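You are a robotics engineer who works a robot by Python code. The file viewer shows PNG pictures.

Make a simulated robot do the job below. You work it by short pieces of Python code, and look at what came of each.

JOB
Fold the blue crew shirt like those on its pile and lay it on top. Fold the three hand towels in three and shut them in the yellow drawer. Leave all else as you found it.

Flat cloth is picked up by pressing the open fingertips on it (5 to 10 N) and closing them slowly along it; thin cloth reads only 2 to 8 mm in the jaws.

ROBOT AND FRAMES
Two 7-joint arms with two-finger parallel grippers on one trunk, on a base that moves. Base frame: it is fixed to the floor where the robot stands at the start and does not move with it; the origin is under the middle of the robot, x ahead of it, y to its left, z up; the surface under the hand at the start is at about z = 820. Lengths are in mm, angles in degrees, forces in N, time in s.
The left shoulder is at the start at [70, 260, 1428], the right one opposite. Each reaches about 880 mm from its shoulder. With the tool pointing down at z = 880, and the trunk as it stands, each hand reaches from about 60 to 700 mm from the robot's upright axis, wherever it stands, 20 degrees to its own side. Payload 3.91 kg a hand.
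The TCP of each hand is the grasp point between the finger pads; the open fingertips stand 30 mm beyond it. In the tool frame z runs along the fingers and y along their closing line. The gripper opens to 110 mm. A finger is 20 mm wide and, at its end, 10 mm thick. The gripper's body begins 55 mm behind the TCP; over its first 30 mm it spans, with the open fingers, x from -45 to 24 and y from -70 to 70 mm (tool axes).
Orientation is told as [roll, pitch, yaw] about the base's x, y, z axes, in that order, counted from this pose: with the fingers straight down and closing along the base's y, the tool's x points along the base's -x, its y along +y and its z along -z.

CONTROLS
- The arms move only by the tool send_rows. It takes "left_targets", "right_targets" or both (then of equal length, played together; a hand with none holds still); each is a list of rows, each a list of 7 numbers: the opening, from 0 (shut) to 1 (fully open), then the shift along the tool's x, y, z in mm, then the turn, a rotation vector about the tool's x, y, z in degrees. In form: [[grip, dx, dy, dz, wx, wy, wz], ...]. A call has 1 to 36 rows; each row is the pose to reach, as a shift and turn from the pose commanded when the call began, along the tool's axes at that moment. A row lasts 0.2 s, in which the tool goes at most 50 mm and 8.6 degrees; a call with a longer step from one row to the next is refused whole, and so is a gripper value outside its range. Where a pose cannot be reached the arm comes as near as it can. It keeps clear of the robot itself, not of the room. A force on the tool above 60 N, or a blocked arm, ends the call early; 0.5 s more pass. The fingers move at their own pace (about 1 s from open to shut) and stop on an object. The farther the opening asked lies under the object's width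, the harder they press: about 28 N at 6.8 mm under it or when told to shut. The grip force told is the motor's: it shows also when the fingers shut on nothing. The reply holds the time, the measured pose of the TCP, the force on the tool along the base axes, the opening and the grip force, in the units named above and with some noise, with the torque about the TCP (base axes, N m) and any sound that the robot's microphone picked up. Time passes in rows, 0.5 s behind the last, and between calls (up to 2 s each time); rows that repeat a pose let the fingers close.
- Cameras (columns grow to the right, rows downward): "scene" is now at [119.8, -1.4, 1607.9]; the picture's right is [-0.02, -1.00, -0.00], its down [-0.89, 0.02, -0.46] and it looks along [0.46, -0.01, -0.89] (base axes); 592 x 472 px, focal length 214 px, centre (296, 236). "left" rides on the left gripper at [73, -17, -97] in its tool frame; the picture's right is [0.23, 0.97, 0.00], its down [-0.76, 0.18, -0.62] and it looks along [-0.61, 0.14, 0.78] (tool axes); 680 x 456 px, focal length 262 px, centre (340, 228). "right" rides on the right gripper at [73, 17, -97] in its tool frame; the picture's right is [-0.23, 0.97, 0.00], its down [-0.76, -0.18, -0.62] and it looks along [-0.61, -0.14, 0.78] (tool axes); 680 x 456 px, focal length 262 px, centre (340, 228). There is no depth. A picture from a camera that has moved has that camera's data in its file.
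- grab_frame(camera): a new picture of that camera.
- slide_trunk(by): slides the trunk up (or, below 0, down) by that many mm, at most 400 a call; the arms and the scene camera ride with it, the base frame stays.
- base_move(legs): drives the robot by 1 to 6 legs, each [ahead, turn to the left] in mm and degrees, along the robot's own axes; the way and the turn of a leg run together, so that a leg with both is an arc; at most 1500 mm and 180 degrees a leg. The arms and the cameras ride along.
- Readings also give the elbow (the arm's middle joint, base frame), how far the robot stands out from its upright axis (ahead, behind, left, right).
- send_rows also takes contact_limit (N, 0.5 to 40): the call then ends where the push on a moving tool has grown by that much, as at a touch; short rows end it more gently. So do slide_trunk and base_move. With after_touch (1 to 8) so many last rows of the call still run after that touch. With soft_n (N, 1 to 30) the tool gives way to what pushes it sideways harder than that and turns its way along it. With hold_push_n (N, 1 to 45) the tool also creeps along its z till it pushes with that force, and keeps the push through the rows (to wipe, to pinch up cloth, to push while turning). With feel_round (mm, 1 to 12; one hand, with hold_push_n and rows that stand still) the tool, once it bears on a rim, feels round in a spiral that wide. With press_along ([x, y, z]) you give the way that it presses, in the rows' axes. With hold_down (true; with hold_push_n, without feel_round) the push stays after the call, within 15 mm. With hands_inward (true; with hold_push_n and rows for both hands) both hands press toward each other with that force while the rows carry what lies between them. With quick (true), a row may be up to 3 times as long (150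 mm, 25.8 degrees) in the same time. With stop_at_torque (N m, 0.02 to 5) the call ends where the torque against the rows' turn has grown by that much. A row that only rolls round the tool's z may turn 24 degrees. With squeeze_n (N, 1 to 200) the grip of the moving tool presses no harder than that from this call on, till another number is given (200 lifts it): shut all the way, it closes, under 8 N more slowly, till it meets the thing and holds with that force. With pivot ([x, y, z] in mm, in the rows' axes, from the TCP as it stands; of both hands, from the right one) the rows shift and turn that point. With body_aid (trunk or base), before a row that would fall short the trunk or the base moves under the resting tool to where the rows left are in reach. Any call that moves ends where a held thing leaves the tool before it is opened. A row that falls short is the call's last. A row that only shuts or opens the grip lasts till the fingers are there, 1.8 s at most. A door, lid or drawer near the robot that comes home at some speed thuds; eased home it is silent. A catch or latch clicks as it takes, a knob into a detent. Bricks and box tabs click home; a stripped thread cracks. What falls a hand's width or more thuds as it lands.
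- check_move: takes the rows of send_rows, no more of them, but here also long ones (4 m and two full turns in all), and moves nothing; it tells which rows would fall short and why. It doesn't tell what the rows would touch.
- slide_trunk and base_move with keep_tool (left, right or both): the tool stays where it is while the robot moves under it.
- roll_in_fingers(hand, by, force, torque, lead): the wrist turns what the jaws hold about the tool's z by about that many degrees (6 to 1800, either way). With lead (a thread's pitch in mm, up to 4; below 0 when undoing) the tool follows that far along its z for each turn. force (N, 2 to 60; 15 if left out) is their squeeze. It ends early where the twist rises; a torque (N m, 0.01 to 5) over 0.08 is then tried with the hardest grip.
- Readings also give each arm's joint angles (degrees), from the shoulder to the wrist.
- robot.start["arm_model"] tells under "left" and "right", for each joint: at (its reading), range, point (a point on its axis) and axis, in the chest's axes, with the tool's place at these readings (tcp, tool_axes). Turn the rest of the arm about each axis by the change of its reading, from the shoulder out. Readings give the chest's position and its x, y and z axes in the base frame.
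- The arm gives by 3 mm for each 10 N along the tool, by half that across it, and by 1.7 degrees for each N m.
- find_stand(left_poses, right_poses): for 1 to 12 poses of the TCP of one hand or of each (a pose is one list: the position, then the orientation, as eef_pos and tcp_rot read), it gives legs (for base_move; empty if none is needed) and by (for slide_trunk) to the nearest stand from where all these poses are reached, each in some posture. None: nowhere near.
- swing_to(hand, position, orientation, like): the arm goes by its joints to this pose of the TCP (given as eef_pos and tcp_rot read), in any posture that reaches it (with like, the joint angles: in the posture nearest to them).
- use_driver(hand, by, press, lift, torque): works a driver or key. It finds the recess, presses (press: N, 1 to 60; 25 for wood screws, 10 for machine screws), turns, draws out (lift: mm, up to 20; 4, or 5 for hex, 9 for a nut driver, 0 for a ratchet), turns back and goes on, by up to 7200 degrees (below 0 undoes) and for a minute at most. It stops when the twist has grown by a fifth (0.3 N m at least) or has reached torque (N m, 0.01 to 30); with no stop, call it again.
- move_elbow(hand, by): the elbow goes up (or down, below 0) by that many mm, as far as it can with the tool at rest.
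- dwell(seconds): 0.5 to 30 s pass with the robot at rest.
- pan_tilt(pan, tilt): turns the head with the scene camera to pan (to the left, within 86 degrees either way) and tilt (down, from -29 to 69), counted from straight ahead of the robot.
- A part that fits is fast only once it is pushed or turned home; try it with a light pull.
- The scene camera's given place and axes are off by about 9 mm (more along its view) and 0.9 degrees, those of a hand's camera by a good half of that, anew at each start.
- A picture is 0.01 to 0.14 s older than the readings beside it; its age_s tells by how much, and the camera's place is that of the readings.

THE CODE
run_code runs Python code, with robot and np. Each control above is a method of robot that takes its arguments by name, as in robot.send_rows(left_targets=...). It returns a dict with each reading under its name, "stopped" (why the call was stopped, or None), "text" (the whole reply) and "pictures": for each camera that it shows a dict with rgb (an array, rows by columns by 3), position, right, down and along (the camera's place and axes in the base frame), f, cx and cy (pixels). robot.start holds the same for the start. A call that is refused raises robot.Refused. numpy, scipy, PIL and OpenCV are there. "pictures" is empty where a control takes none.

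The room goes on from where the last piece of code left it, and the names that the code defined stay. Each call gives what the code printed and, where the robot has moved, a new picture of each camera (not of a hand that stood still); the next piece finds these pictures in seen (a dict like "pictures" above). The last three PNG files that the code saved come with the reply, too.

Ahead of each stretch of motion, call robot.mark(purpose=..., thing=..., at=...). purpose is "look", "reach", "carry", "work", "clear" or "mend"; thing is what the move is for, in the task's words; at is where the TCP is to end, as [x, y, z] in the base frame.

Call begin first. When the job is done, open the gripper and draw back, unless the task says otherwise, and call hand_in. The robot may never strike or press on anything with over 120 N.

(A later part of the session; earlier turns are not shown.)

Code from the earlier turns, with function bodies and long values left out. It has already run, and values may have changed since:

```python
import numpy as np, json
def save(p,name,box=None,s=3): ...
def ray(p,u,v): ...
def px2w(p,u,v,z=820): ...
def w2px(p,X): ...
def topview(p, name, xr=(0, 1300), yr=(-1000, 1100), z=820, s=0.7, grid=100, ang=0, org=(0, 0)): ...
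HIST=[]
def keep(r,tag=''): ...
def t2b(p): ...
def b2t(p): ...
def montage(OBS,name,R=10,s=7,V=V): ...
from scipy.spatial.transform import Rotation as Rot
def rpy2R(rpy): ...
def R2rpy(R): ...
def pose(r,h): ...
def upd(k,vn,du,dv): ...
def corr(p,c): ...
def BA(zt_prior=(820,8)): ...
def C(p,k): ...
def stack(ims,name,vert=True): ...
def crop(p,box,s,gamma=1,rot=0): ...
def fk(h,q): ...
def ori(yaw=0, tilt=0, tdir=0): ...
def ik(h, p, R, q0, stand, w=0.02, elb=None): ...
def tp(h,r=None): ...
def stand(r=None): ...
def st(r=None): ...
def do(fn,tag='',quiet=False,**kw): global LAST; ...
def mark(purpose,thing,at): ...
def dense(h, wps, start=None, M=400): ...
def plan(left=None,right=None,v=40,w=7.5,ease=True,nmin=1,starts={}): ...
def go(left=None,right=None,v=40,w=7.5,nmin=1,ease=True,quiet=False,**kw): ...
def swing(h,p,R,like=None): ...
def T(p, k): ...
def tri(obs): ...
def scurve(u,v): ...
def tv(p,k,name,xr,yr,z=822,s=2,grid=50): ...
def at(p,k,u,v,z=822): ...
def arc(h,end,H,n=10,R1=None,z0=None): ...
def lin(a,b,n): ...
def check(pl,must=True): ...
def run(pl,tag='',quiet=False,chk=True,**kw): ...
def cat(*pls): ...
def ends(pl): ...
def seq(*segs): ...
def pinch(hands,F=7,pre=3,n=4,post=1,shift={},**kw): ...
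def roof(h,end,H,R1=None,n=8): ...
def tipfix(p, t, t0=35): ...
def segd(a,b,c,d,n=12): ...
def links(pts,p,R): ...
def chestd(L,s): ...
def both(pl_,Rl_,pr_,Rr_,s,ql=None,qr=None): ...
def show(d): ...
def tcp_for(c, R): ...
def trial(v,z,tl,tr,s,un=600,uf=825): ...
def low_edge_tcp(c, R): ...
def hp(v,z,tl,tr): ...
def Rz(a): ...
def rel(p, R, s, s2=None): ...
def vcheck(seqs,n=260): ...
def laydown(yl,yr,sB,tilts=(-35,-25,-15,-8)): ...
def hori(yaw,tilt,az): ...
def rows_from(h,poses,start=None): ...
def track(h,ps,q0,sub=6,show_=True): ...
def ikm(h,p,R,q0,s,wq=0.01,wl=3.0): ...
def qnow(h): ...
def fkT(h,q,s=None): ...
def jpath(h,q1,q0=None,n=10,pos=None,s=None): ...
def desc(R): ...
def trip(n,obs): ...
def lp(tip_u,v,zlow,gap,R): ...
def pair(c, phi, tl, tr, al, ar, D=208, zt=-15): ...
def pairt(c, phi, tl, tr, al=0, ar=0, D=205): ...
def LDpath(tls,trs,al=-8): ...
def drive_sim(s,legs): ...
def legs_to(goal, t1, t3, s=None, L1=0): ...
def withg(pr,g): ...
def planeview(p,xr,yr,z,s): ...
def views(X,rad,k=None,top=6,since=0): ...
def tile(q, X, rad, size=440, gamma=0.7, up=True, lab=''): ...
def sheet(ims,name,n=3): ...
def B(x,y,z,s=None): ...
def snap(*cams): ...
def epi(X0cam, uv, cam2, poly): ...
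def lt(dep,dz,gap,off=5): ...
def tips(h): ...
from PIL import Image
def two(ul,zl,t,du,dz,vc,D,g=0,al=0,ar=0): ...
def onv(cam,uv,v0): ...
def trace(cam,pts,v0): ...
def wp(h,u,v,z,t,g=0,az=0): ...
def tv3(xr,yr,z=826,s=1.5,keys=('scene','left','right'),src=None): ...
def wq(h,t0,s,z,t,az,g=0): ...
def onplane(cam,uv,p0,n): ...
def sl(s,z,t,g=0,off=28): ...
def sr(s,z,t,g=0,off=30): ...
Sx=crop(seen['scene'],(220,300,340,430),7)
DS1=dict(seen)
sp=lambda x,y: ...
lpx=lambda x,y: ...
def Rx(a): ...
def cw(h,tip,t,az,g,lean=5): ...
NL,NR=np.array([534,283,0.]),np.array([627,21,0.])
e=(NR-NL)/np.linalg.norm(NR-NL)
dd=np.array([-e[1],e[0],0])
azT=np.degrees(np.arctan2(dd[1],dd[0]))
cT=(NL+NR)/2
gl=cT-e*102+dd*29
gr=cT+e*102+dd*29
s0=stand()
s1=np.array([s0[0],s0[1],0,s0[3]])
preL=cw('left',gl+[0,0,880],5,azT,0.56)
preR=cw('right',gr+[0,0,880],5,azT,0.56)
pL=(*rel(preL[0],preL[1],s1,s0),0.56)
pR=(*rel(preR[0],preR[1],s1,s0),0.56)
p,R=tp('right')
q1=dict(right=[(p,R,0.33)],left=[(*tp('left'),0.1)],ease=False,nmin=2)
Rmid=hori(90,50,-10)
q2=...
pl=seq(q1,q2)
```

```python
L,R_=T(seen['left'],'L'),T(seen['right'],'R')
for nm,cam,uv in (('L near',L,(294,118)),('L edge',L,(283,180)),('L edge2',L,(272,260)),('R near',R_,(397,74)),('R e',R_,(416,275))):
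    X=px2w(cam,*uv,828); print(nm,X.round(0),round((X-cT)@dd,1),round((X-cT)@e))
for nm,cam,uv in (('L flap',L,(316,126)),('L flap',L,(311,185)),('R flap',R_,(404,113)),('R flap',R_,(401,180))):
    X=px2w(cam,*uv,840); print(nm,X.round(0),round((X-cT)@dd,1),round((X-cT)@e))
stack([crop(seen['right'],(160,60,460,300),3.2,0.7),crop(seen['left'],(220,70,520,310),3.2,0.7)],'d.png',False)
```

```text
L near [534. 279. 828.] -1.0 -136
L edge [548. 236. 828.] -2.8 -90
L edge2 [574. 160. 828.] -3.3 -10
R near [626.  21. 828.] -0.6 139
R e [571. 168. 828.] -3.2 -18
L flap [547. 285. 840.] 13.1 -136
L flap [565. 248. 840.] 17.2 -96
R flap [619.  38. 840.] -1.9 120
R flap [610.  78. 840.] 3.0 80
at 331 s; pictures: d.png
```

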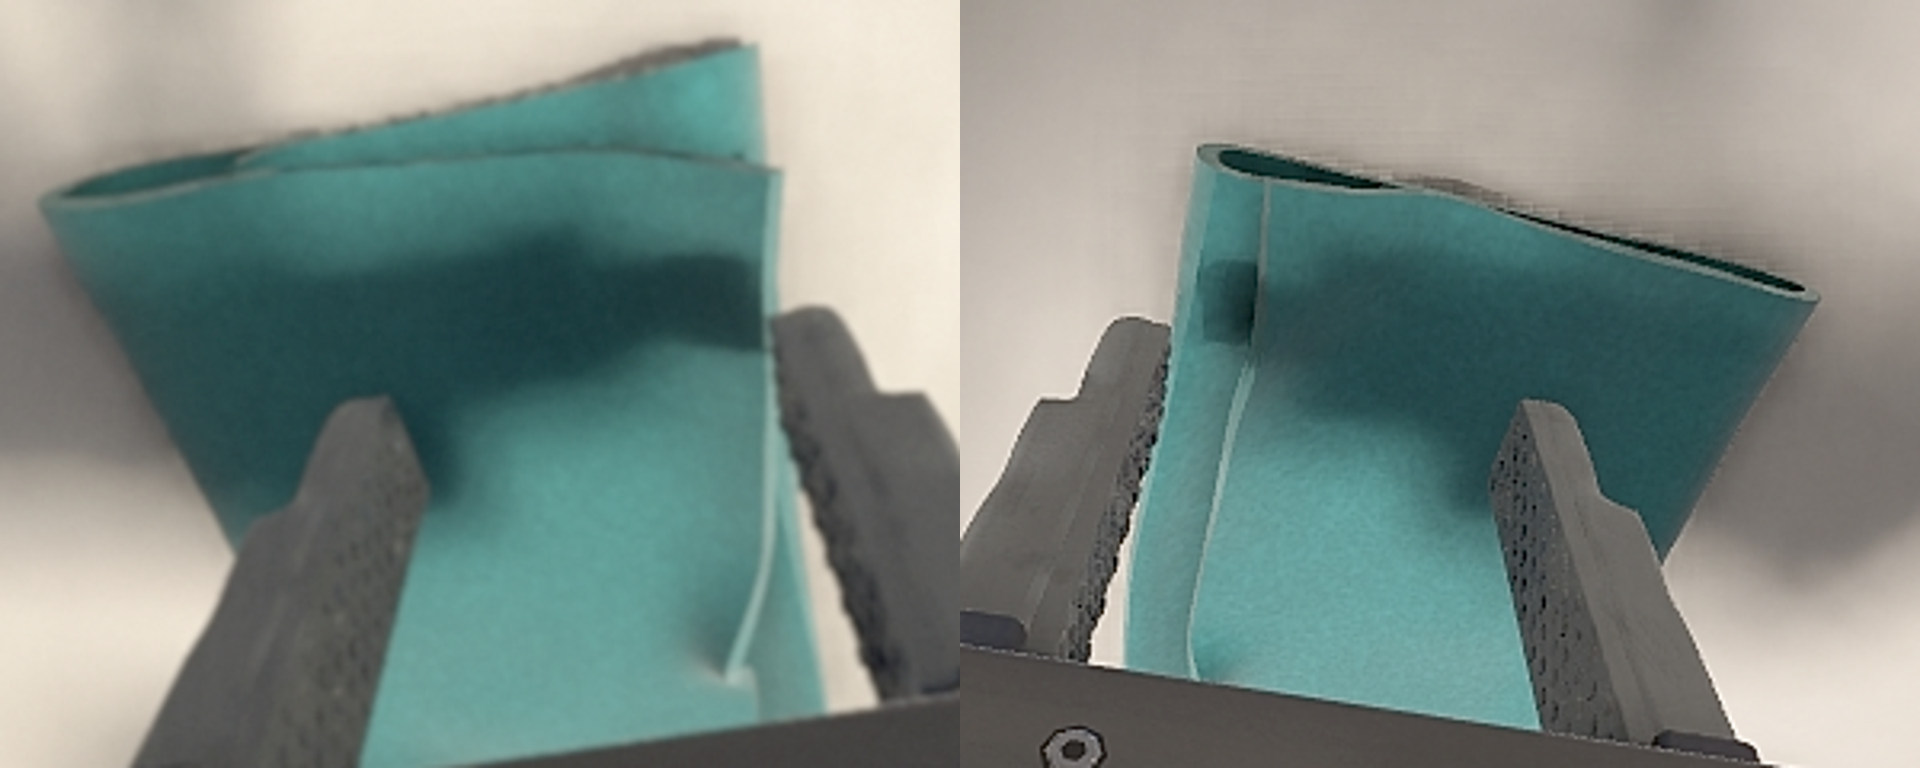

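```python
gl=cT-e*102+dd*27; gr=cT+e*100+dd*27
mark('reach','teal hand towel',cw('right',gr+[0,0,830],5,azT,0.6)[0])
r=go(left=[cw('left',gl+[0,0,835],5,azT,0.6)],right=[cw('right',gr+[0,0,835],5,azT,0.6)],v=18)
sh=tuple(dd*25)
r=pinch(['left','right'],F=8,pre=4,n=8,post=2,shift={'left':sh,'right':sh})
```

```text
check n=4: every row is in reach
t 332.5 stopped None stand [ 188.8  209.1    1.  1269.5]
  left [570.2 253.9 865. ] [  5.2   5.1 -70.5] F [ 0.2  0.3 -0.3] gap 64.9 gf 0.0 elb [ 628.  411. 1248.] q [89.0, -6.0, -121.0, 108.0, -68.0, -10.0, 131.0]
  right [635.8  68.9 864.6] [ -5.    5.1 109.7] F [ 0.1  0.  -0.1] gap 66.5 gf 0.0 elb [ 634. -124. 1233.] q [87.0, 17.0, -117.0, 111.0, -68.0, -19.0, 74.0]
   left joints allow a turn about the tool's z of: [310.0, -40.0] | right joints allow a turn about the tool's z of: [100.0, -250.0] | stops so far: 1
t 335.6 stopped None stand [ 186.7  208.9    1.  1269.5]
  left [593.1 261.8 858.1] [  5.3   4.8 -70.4] F [-1.3 -2.3  7. ] gap 14.8 gf 24.6 elb [ 629.  426. 1244.] q [89.0, -4.0, -122.0, 104.0, -66.0, -10.0, 125.0]
  right [658.3  76.8 858.4] [ -5.3   5.  109.5] F [-2.8  1.   7.9] gap 16.9 gf 21.1 elb [ 635. -118. 1228.] q [86.0, 16.0, -116.0, 104.0, -67.0, -17.0, 69.0]
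   left joints allow a turn about the tool's z of: [300.0, -50.0] | right joints allow a turn about the tool's z of: [100.0, -250.0] | stops so far: 1
at 336 s; pictures: scene, right, left
```

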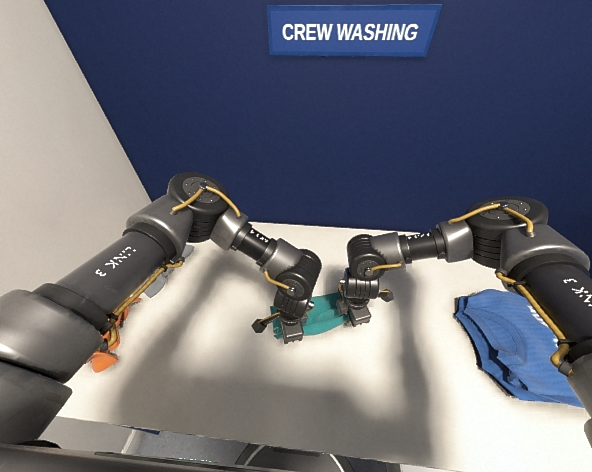

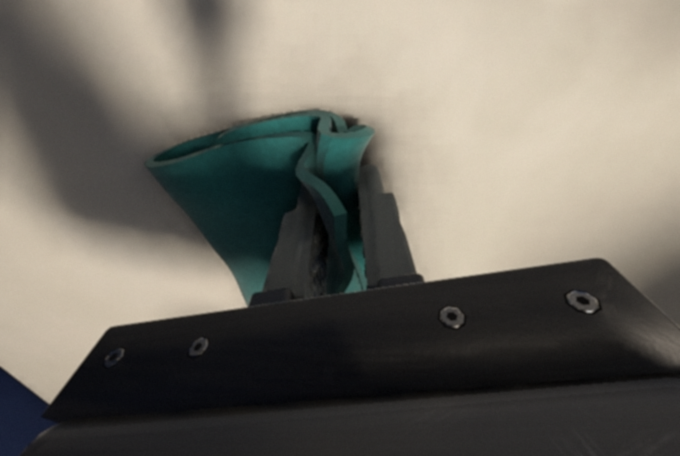

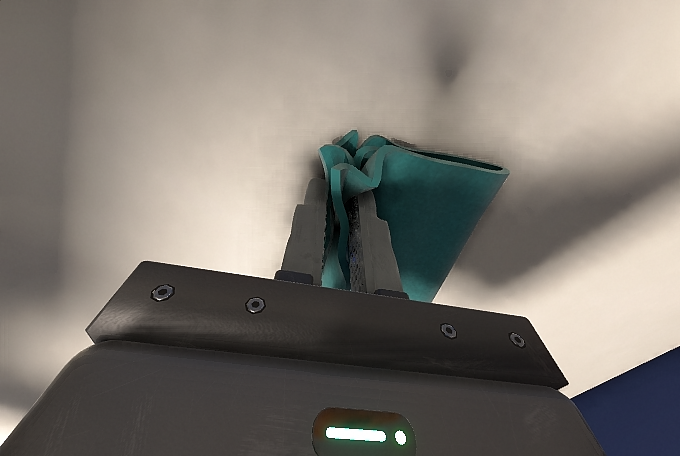

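```python
def cpair(c,az,t,g=(0,0),D=202):
    n=Rz(az)@[0,1,0]
    return cw('left',np.array(c,float)+n*D/2,t,az,g[0]),cw('right',np.array(c,float)-n*D/2,t,az,g[1])
c0=(tips('left')+tips('right'))/2; D0=np.linalg.norm(tips('left')-tips('right')); print(c0,D0)
W=[cpair(c0+dd*15+[0,0,35],azT,4,D=D0),cpair(c0+dd*25+[0,0,90],azT-5,2,D=D0+2),cpair(B(440,-44,965),stand()[2],0,D=D0+2)]
mark('carry','teal hand towel',W[-1][1][0])
r=go(left=[w[0] for w in W],right=[w[1] for w in W],v=25,w=5)
```

```text
[628.29240582 170.19121909 828.48747675] 201.21939834311658
check n=9: every row is in reach
t 338.2 stopped None stand [ 188.9  209.1    1.  1268.2]
  left [627.8 273.2 991.3] [ -0.6   4.9 -89. ] F [-0.3 -1.  -0.9] gap 13.9 gf 21.3 elb [ 624.  467. 1352.] q [105.0, 3.0, -113.0, 108.0, -69.0, 9.0, 103.0]
  right [632.1  73.3 992.3] [-0.   5.  91.1] F [-0.1  1.5 -0.4] gap 12.8 gf 22.8 elb [ 625. -115. 1362.] q [107.0, 15.0, -117.0, 118.0, -68.0, 5.0, 99.0]
   left joints allow a turn about the tool's z of: [280.0, -70.0] | right joints allow a turn about the tool's z of: [70.0, -270.0] | stops so far: 1
at 339 s; pictures: scene, right, left
```

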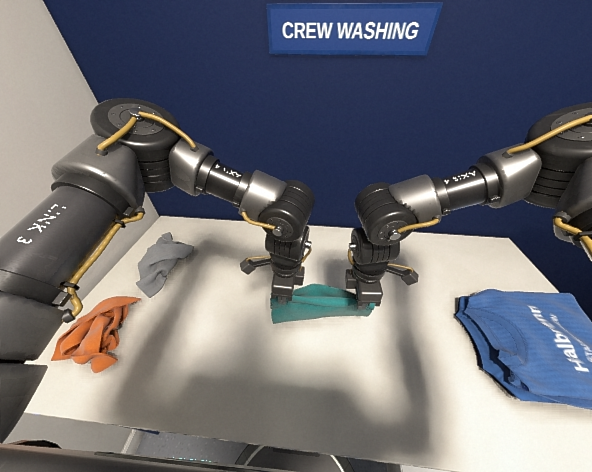

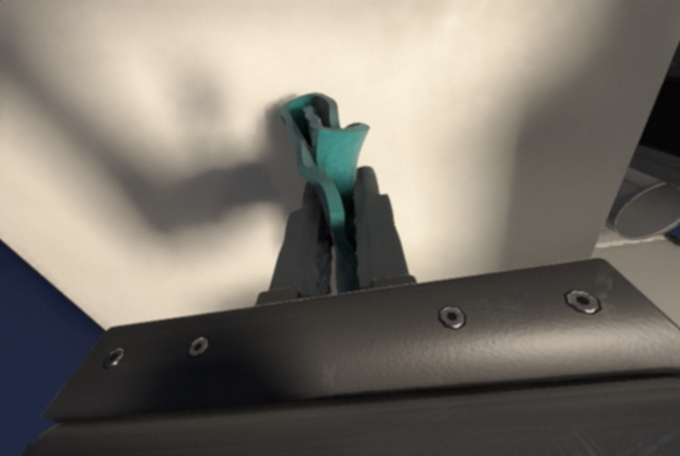

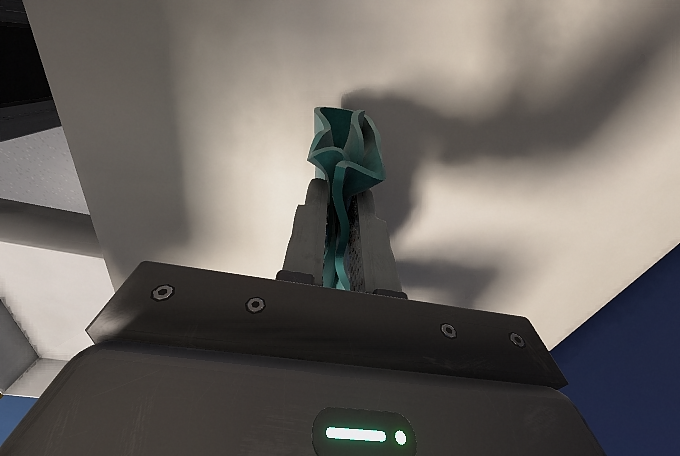

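```python
mark('carry','teal hand towel',[45,-360,992])
r=do('base_move',legs=[[0,-92],[130,0]])
```

```text
t 344.5 stopped None stand [ 189.9   70.   -89.3 1268.3]
  left [ 249.1 -368.7  988.9] [  -0.6    4.9 -179.5] F [-3.1 -0.4 -0.7] gap 8.5 gf 24.8 elb [ 443. -363. 1352.] q [104.0, 3.0, -113.0, 108.0, -69.0, 9.0, 104.0]
  right [  50.6 -371.2  990.3] [0.7 5.  0.8] F [ 3.5 -0.5 -0.9] gap 10.4 gf 21.9 elb [-137. -359. 1361.] q [107.0, 15.0, -117.0, 117.0, -68.0, 6.0, 99.0]
   stops so far: 1
at 345 s; pictures: scene, right, left
```

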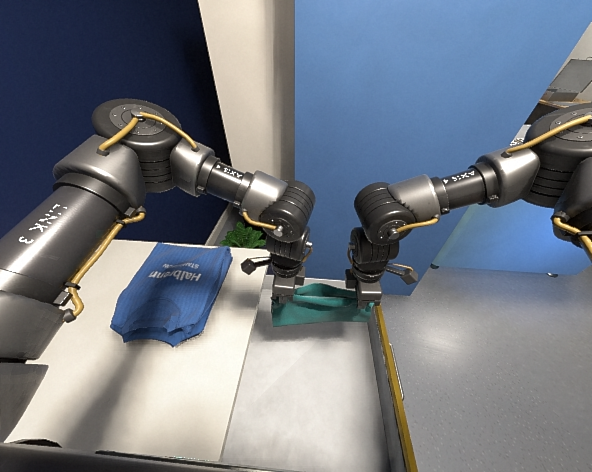

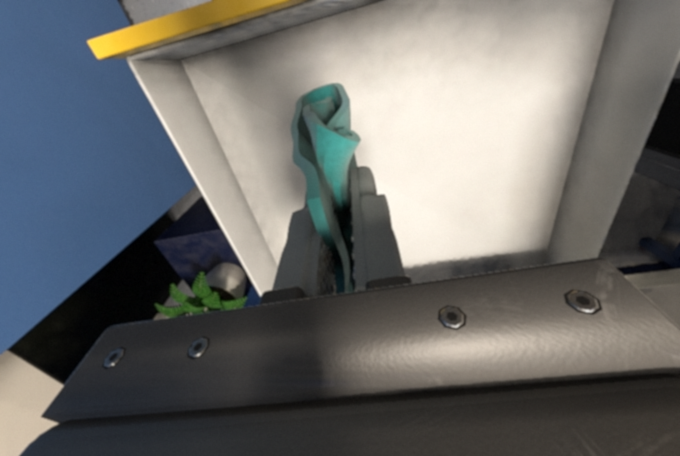

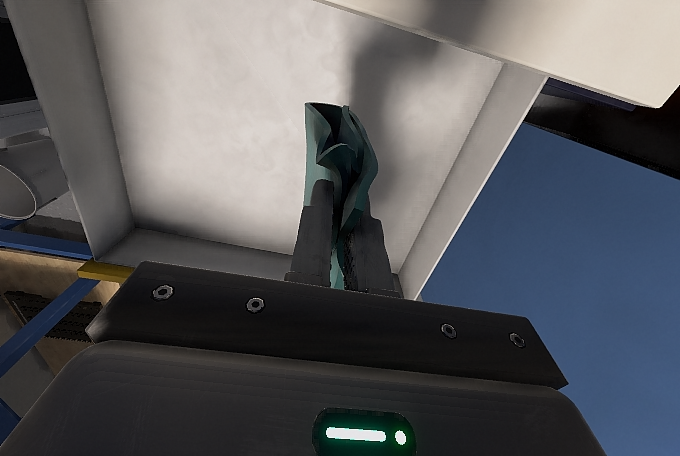

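```python
DS2=dict(seen)
S,L,R_=T(seen['scene'],'S'),T(seen['left'],'L'),T(seen['right'],'R')
stack([crop(seen['right'],(270,70,400,300),4,0.7),crop(seen['left'],(280,80,410,310),4,0.6),crop(seen['scene'],(262,260,392,340),6.5,0.8)],'d.png',False)
trip('far front floor corner',[(R_,(182,60)),(L,(398,274))])
trip('near front floor corner',[(L,(135,228)),(T(DS1['left'],'L'),((1150-882)/1.5,345/1.5))])
for z in (668,672,676): print(z,px2w(R_,182,60,z).round(),px2w(L,398,274,z).round(),px2w(L,503,62,z).round(),px2w(L,135,228,z).round(),px2w(R_,549,249,z).round())
print('table edge',px2w(L,400,24,820).round(),px2w(L,658,107,820).round(),'panel',px2w(R_,100,58,788).round(),px2w(R_,290,5,788).round())
```

```text
far front floor corner [ -50.5 -577.4  665.6] [[-2.1, 0.5], [-1.1, -0.6]]
near front floor corner [-57.7 -27.7 651.5] [[1.4, -1.6], [-2.2, 1.4]]
668 [ -50. -573.  668.] [ -50. -579.  668.] [ 365. -577.  668.] [-48. -36. 668.] [396. -24. 668.]
672 [ -50. -571.  672.] [ -46. -577.  672.] [ 364. -575.  672.] [-45. -39. 672.] [392. -27. 672.]
676 [ -49. -569.  676.] [ -43. -575.  676.] [ 364. -573.  676.] [-42. -42. 676.] [388. -30. 676.]
table edge [ 351. -394.  820.] [ 352. -668.  820.] panel [ -57. -588.  788.] [ -55. -394.  788.]
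at 345 s; pictures: d.png
```

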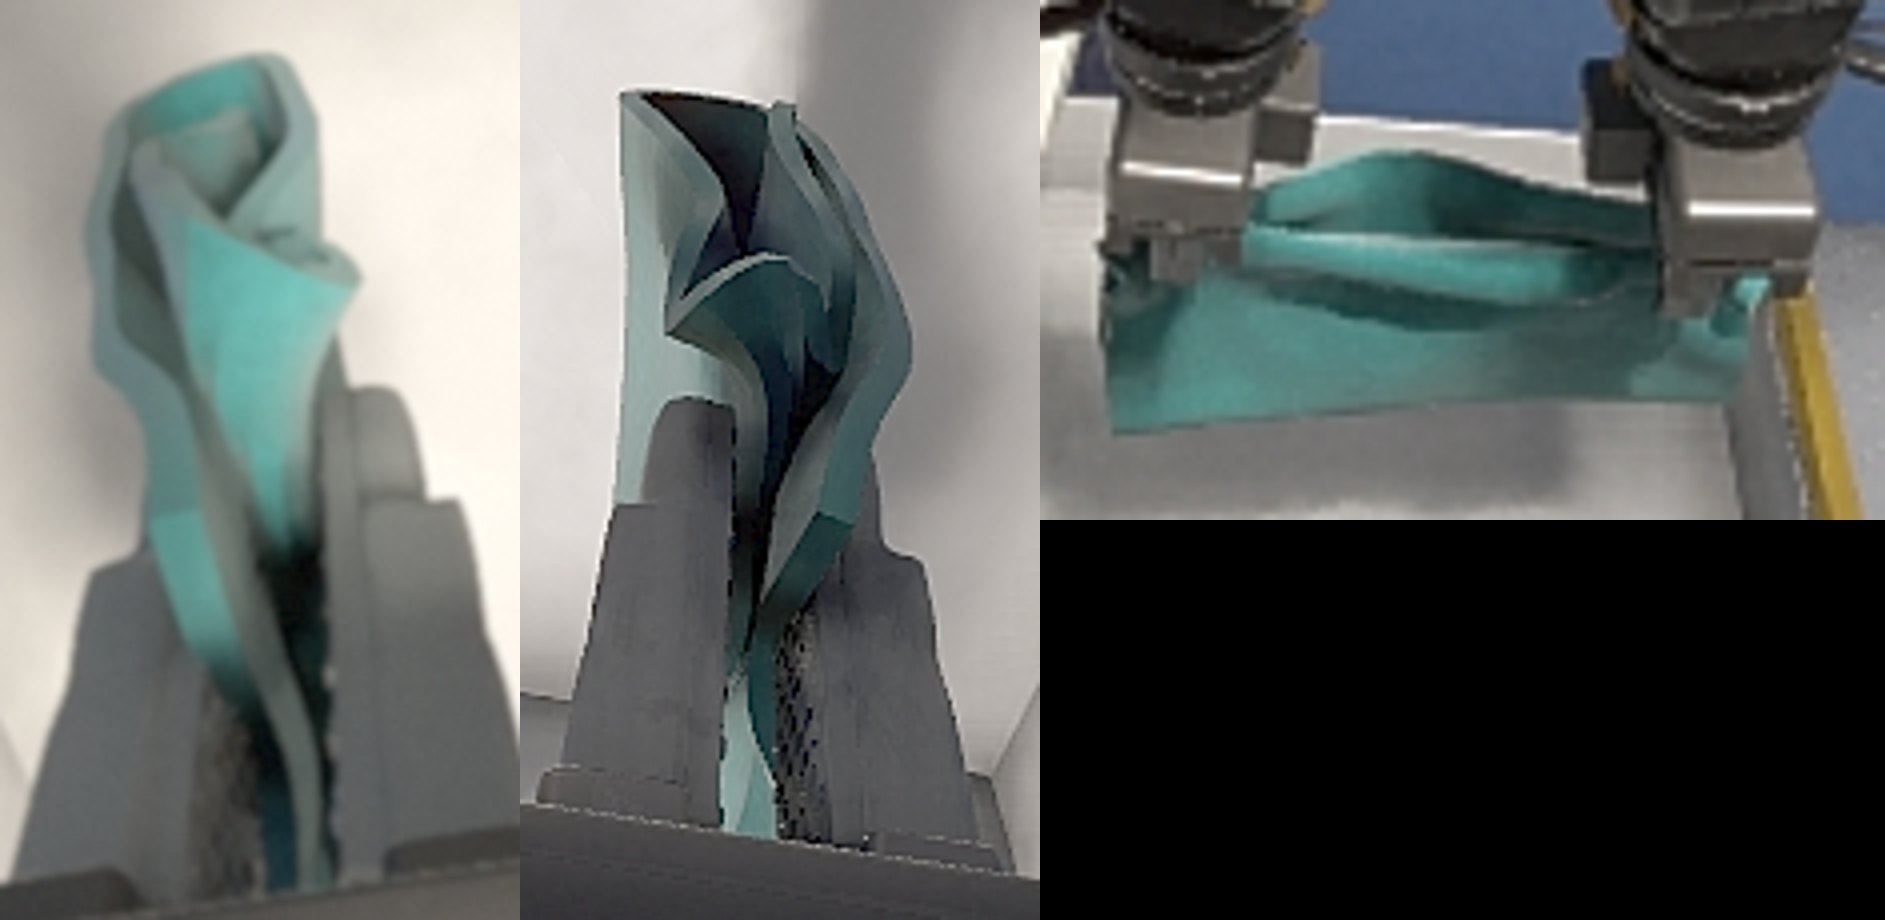

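```python
print(tips('left'),tips('right'))
trip('bottom left',[(S,(273.2,326.6)),(L,(306,103))])
trip('bottom right',[(S,(368,321.5)),(R_,(340,85))])
D0=np.linalg.norm(tips('left')-tips('right'))-3; print(D0)
uc=144
W=[cpair([uc,-470,900],-90,6,D=D0),cpair([uc,-545,815],-90,12,D=D0),cpair([uc,-545,790],-90,12,D=D0),cpair([uc,-515,745],-90,10,D=D0),cpair([uc,-470,705],-90,7,D=D0),cpair([uc,-445,688],-90,5,D=D0)]
pl=plan(left=[w[0] for w in W],right=[w[1] for w in W],v=30,w=5); check(pl,must=False)
```

```text
[ 251.66615455 -368.35493888  959.01128002] [  48.00300461 -370.85941279  960.41638945]
bottom left [ 279.2 -330.6  861.7] [[-0.1, 0.1], [0.2, 0.4]]
bottom right [   9.1 -362.2  875.8] [[0.3, 0.3], [-0.7, 1.6]]
200.68339491879382
check n=15: every row is in reach
at 348 s; pictures: scene
```

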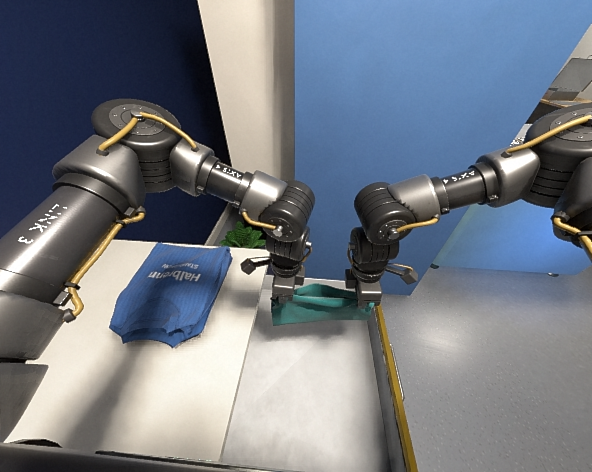

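```python
W=[cpair([uc,-470,905],-90,10,D=D0),cpair([uc,-545,825],-90,20,D=D0),cpair([uc,-555,785],-90,22,D=D0),cpair([uc,-525,755],-90,20,D=D0),cpair([uc,-482,715],-90,13,D=D0),cpair([uc,-452,690],-90,6,D=D0)]
pl=plan(left=[w[0] for w in W],right=[w[1] for w in W],v=30,w=5)
mark('carry','teal hand towel',W[-1][1][0])
r=run(pl)
```

```text
check n=15: every row is in reach
t 352.2 stopped None stand [ 190.1   74.8  -89.3 1267.7]
  left [ 241.3 -446.1  721.7] [  6.2   4.8 179.9] F [-1.  -0.2 -0.5] gap 8.2 gf 24.2 elb [ 391. -338. 1124.] q [70.0, -6.0, -122.0, 59.0, -57.0, -10.0, 69.0]
  right [  46.6 -446.2  722. ] [-6.3  5.1 -0. ] F [ 0.9 -0.3  0. ] gap 10.3 gf 21.6 elb [-100. -352. 1134.] q [72.0, 9.0, -122.0, 72.0, -54.0, -15.0, 67.0]
   left joints allow a turn about the tool's z of: [250.0, -250.0] | right joints allow a turn about the tool's z of: [300.0, -250.0] | stops so far: 1
at 352 s; pictures: scene, right, left
```

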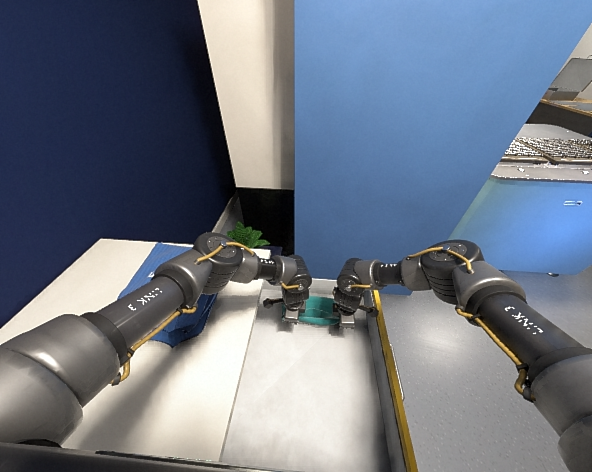

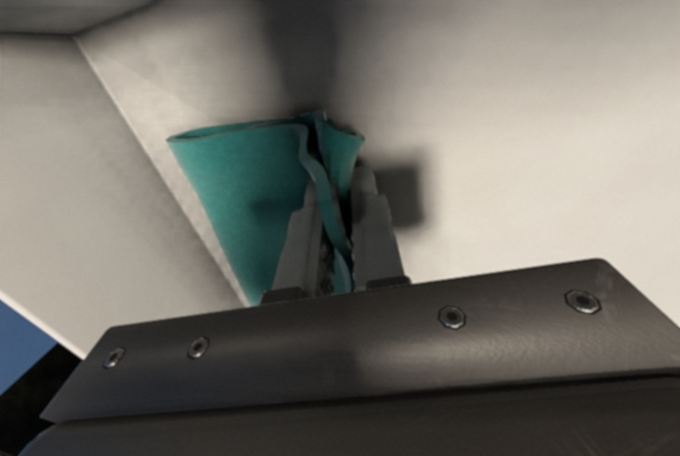

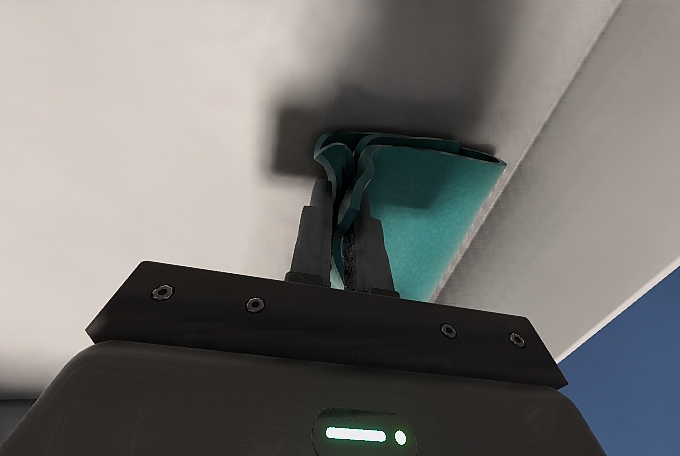

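```python
c0=(tips('left')+tips('right'))/2; print(c0)
v0=c0[1]
def sg(W,**k): return dict(left=[w[0] for w in W],right=[w[1] for w in W],**k)
p1=sg([cpair([uc,v0+4,685],-90,5,(0.1,0.1),D=D0)],ease=False)
p2=sg([cpair([uc,v0+30,686],-90,3,(0.6,0.6),D=D0)],ease=False,nmin=4)
p3=sg([cpair([uc,v0+42,702],-90,0,(0.6,0.6),D=D0),cpair([uc,v0+90,708],-90,0,(0.6,0.6),D=D0),cpair([uc,v0+115,760],-90,0,(0.6,0.6),D=D0)],v=18)
mark('clear','teal hand towel',p3['right'][-1][0])
r=run(seq(p1,p2,p3))
```

```text
[ 143.8818101  -449.42701379  692.13964602]
check n=14: every row is in reach
t 355.8 stopped None stand [ 190.    74.8  -89.3 1268.8]
  left [ 241.9 -335.   790.2] [ -0.1   5.2 180. ] F [ 0.4  0.1 -0.3] gap 65.6 gf 0.0 elb [ 429. -354. 1155.] q [74.0, 0.0, -115.0, 91.0, -71.0, -16.0, 92.0]
  right [  46.2 -334.4  789.6] [-0.1  5.2 -0.3] F [ 0.1  0.  -0.4] gap 65.7 gf 0.0 elb [-132. -359. 1170.] q [77.0, 14.0, -120.0, 103.0, -66.0, -19.0, 90.0]
   left joints allow a turn about the tool's z of: [280.0, -80.0] | right joints allow a turn about the tool's z of: [80.0, -270.0] | stops so far: 1
at 356 s; pictures: scene, right, left
```

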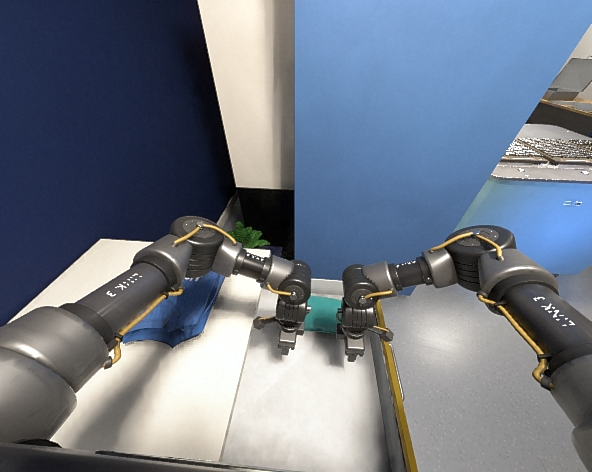

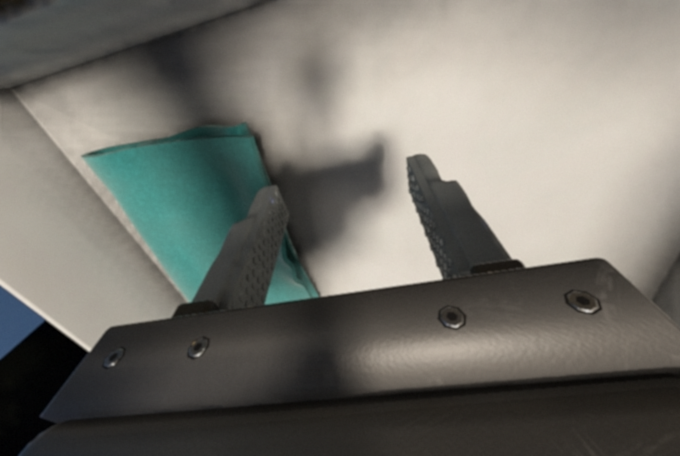

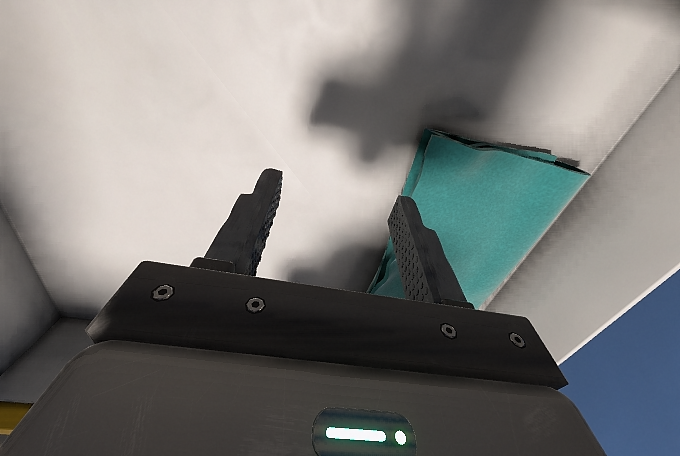

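```python
ims=[]
for k in ('left','right'):
    tv(seen[k],k[0].upper(),'t.png',(-60,340),(-600,-350),z=681,s=2.2,grid=50); ims.append(Image.open('t.png').copy())
stack(ims,'t.png',False)
stack([crop(seen['right'],(70,110,340,310),3.5,0.7),crop(seen['left'],(350,110,620,320),3.4,0.6)],'d.png',False)
```

```text
at 356 s; pictures: t.png, d.png
```

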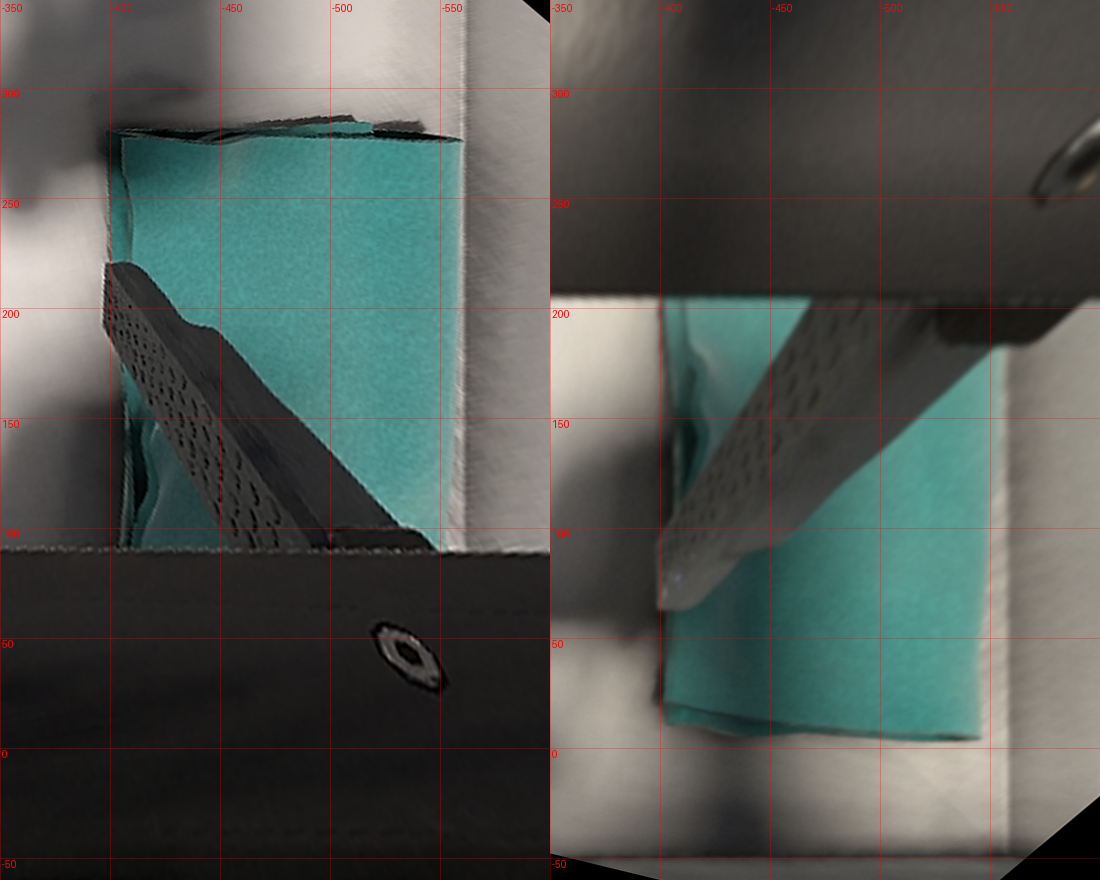

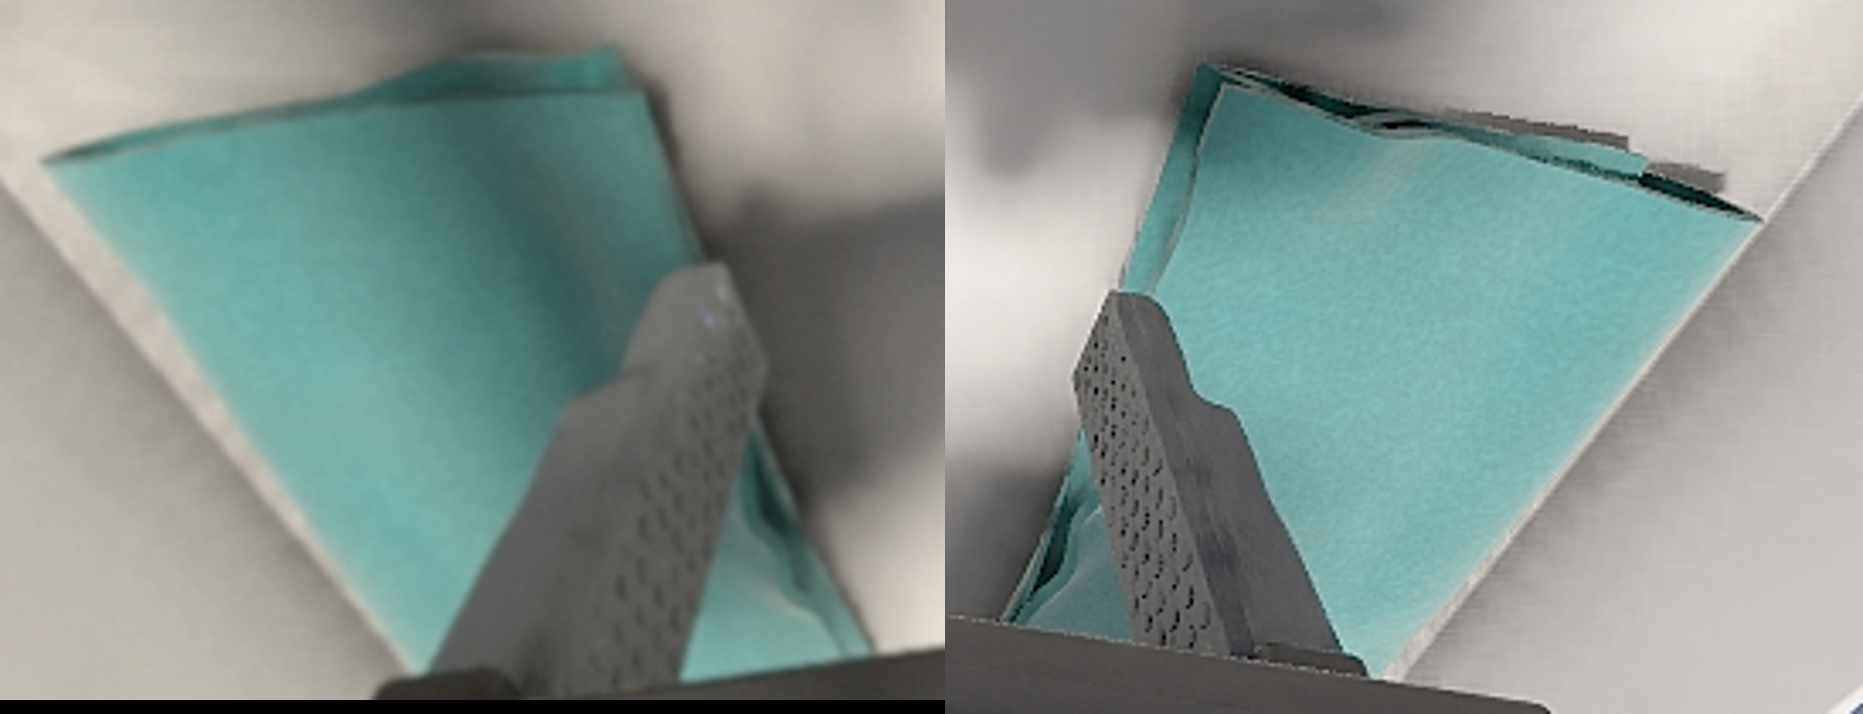

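```python
s0=stand(); s1=np.array([187,285,33,s0[3]])
tL=wp('left',470,785,1000,0,0.4,20); tR=wp('right',640,600,1010,0,0.4,35)
pL=(*rel(tL[0],tL[1],s1,s0),0.4); pR=(*rel(tR[0],tR[1],s1,s0),0.4); print(pL[0],pR[0])
m=cpair([uc,-350,880],-90,0,(0.5,0.5),D=D0)
mark('clear','teal hand towel',pL[0])
r=go(left=[m[0],(np.array([300,-385,995.]),pL[1],0.45),pL],right=[m[1],((m[1][0]+pR[0])/2+[0,0,20],pR[1],0.45),pR],v=45)
for h in ('left','right'):
    E=b2t(np.array(r[h+'_elbow'],float)); print(h,rel(E,np.eye(3),stand(),s1)[0].round())
```

```text
[ 461.43190012 -431.55523877 1030.        ] [ 214.21856158 -476.39456578 1040.        ]
check n=11: every row is in reach
t 358.6 stopped None stand [ 189.3   75.   -89.3 1268.1]
  left [ 460.9 -430.  1030.2] [  0.1   0.2 167.7] F [-0.2  0.   0. ] gap 43.6 gf 0.0 elb [ 649. -301. 1365.] q [110.0, 35.0, -116.0, 108.0, -71.0, 10.0, 58.0]
  right [ 213.2 -476.6 1041.2] [-0.1 -0.2  2.9] F [-0.1  0.1 -0.3] gap 44.9 gf 0.1 elb [  10. -357. 1362.] q [106.0, -7.0, -113.0, 73.0, -70.0, 22.0, 79.0]
   left joints allow a turn about the tool's z of: [230.0, -110.0] | right joints allow a turn about the tool's z of: [100.0, -270.0] | stops so far: 1
left [ 259.  874. 1366.]
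right [ 648.  364. 1363.]
at 359 s; pictures: scene, right, left
```

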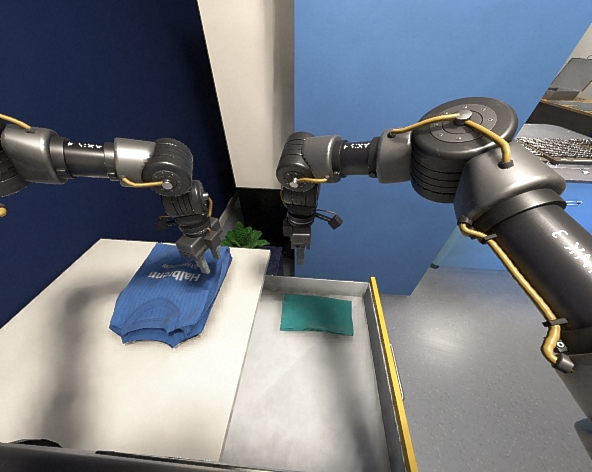

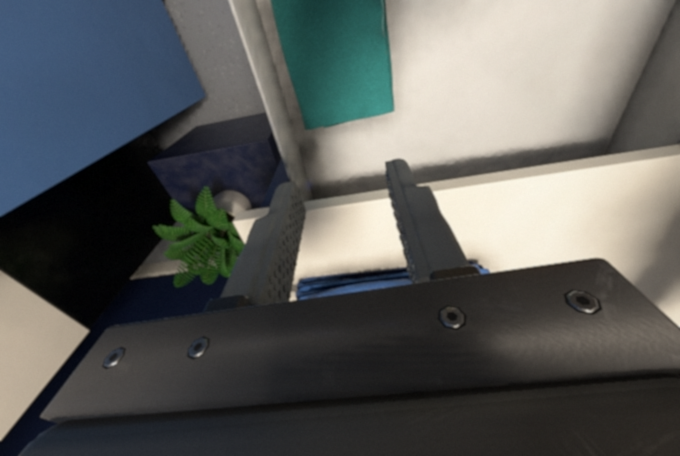

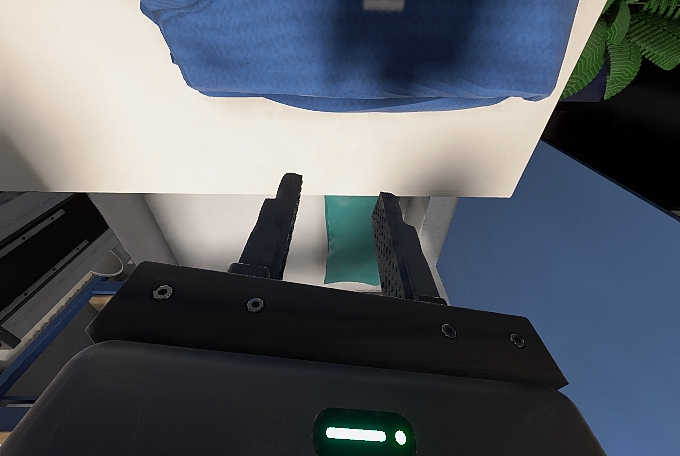

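```python
mark('reach','orange hand towel',[511,723,1030])
r=do('base_move',legs=[[-170,0],[0,118]])
```

```text
t 364.8 stopped None stand [ 188.2  247.5   27.1 1268.1]
  left [ 519.6  715.  1029.5] [  0.1   0.1 -75.9] F [-0.4  0.2  0.2] gap 43.6 gf 0.1 elb [ 321.  826. 1364.] q [110.0, 35.0, -116.0, 108.0, -71.0, 10.0, 58.0]
  right [ 671.8  513.3 1040.5] [  0.   -0.2 119.3] F [-0.1 -0.1 -0.3] gap 44.9 gf 0.1 elb [ 657.  276. 1361.] q [106.0, -7.0, -113.0, 73.0, -70.0, 22.0, 79.0]
   stops so far: 1
at 365 s; pictures: scene, right, left
```

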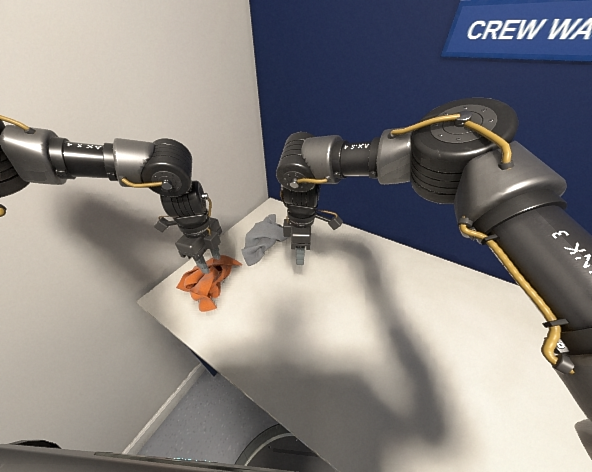

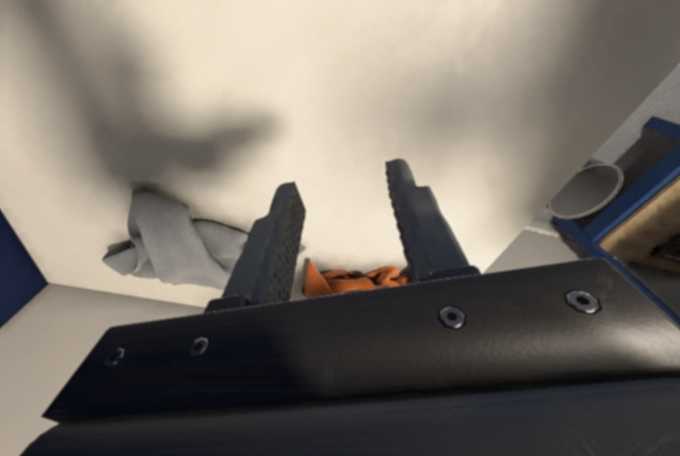

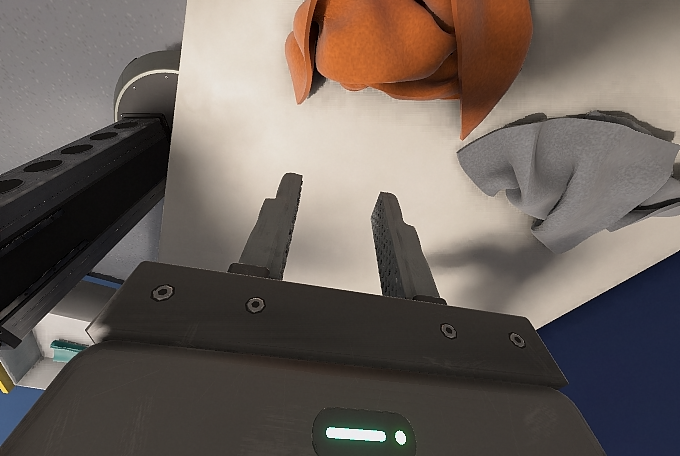

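```python
O1=dict(seen)
stack([crop(seen['left'],(270,0,550,160),4,0.8),crop(seen['scene'],(165,215,300,320),6,0.8)],'d.png',False)
stack([crop(seen['right'],(90,170,430,320),3.4,0.8),crop(seen['left'],(440,95,680,265),3,0.8)],'e.png',False)
crop(Sx if isinstance(Sx,dict) else HIST[0][1],(0,0,1,1),1) if False else None
tv(seen['left'],'L','t.png',(400,1050),(600,960),z=835,s=1.6,grid=50)
```

```text
at 365 s; pictures: d.png, e.png, t.png
```

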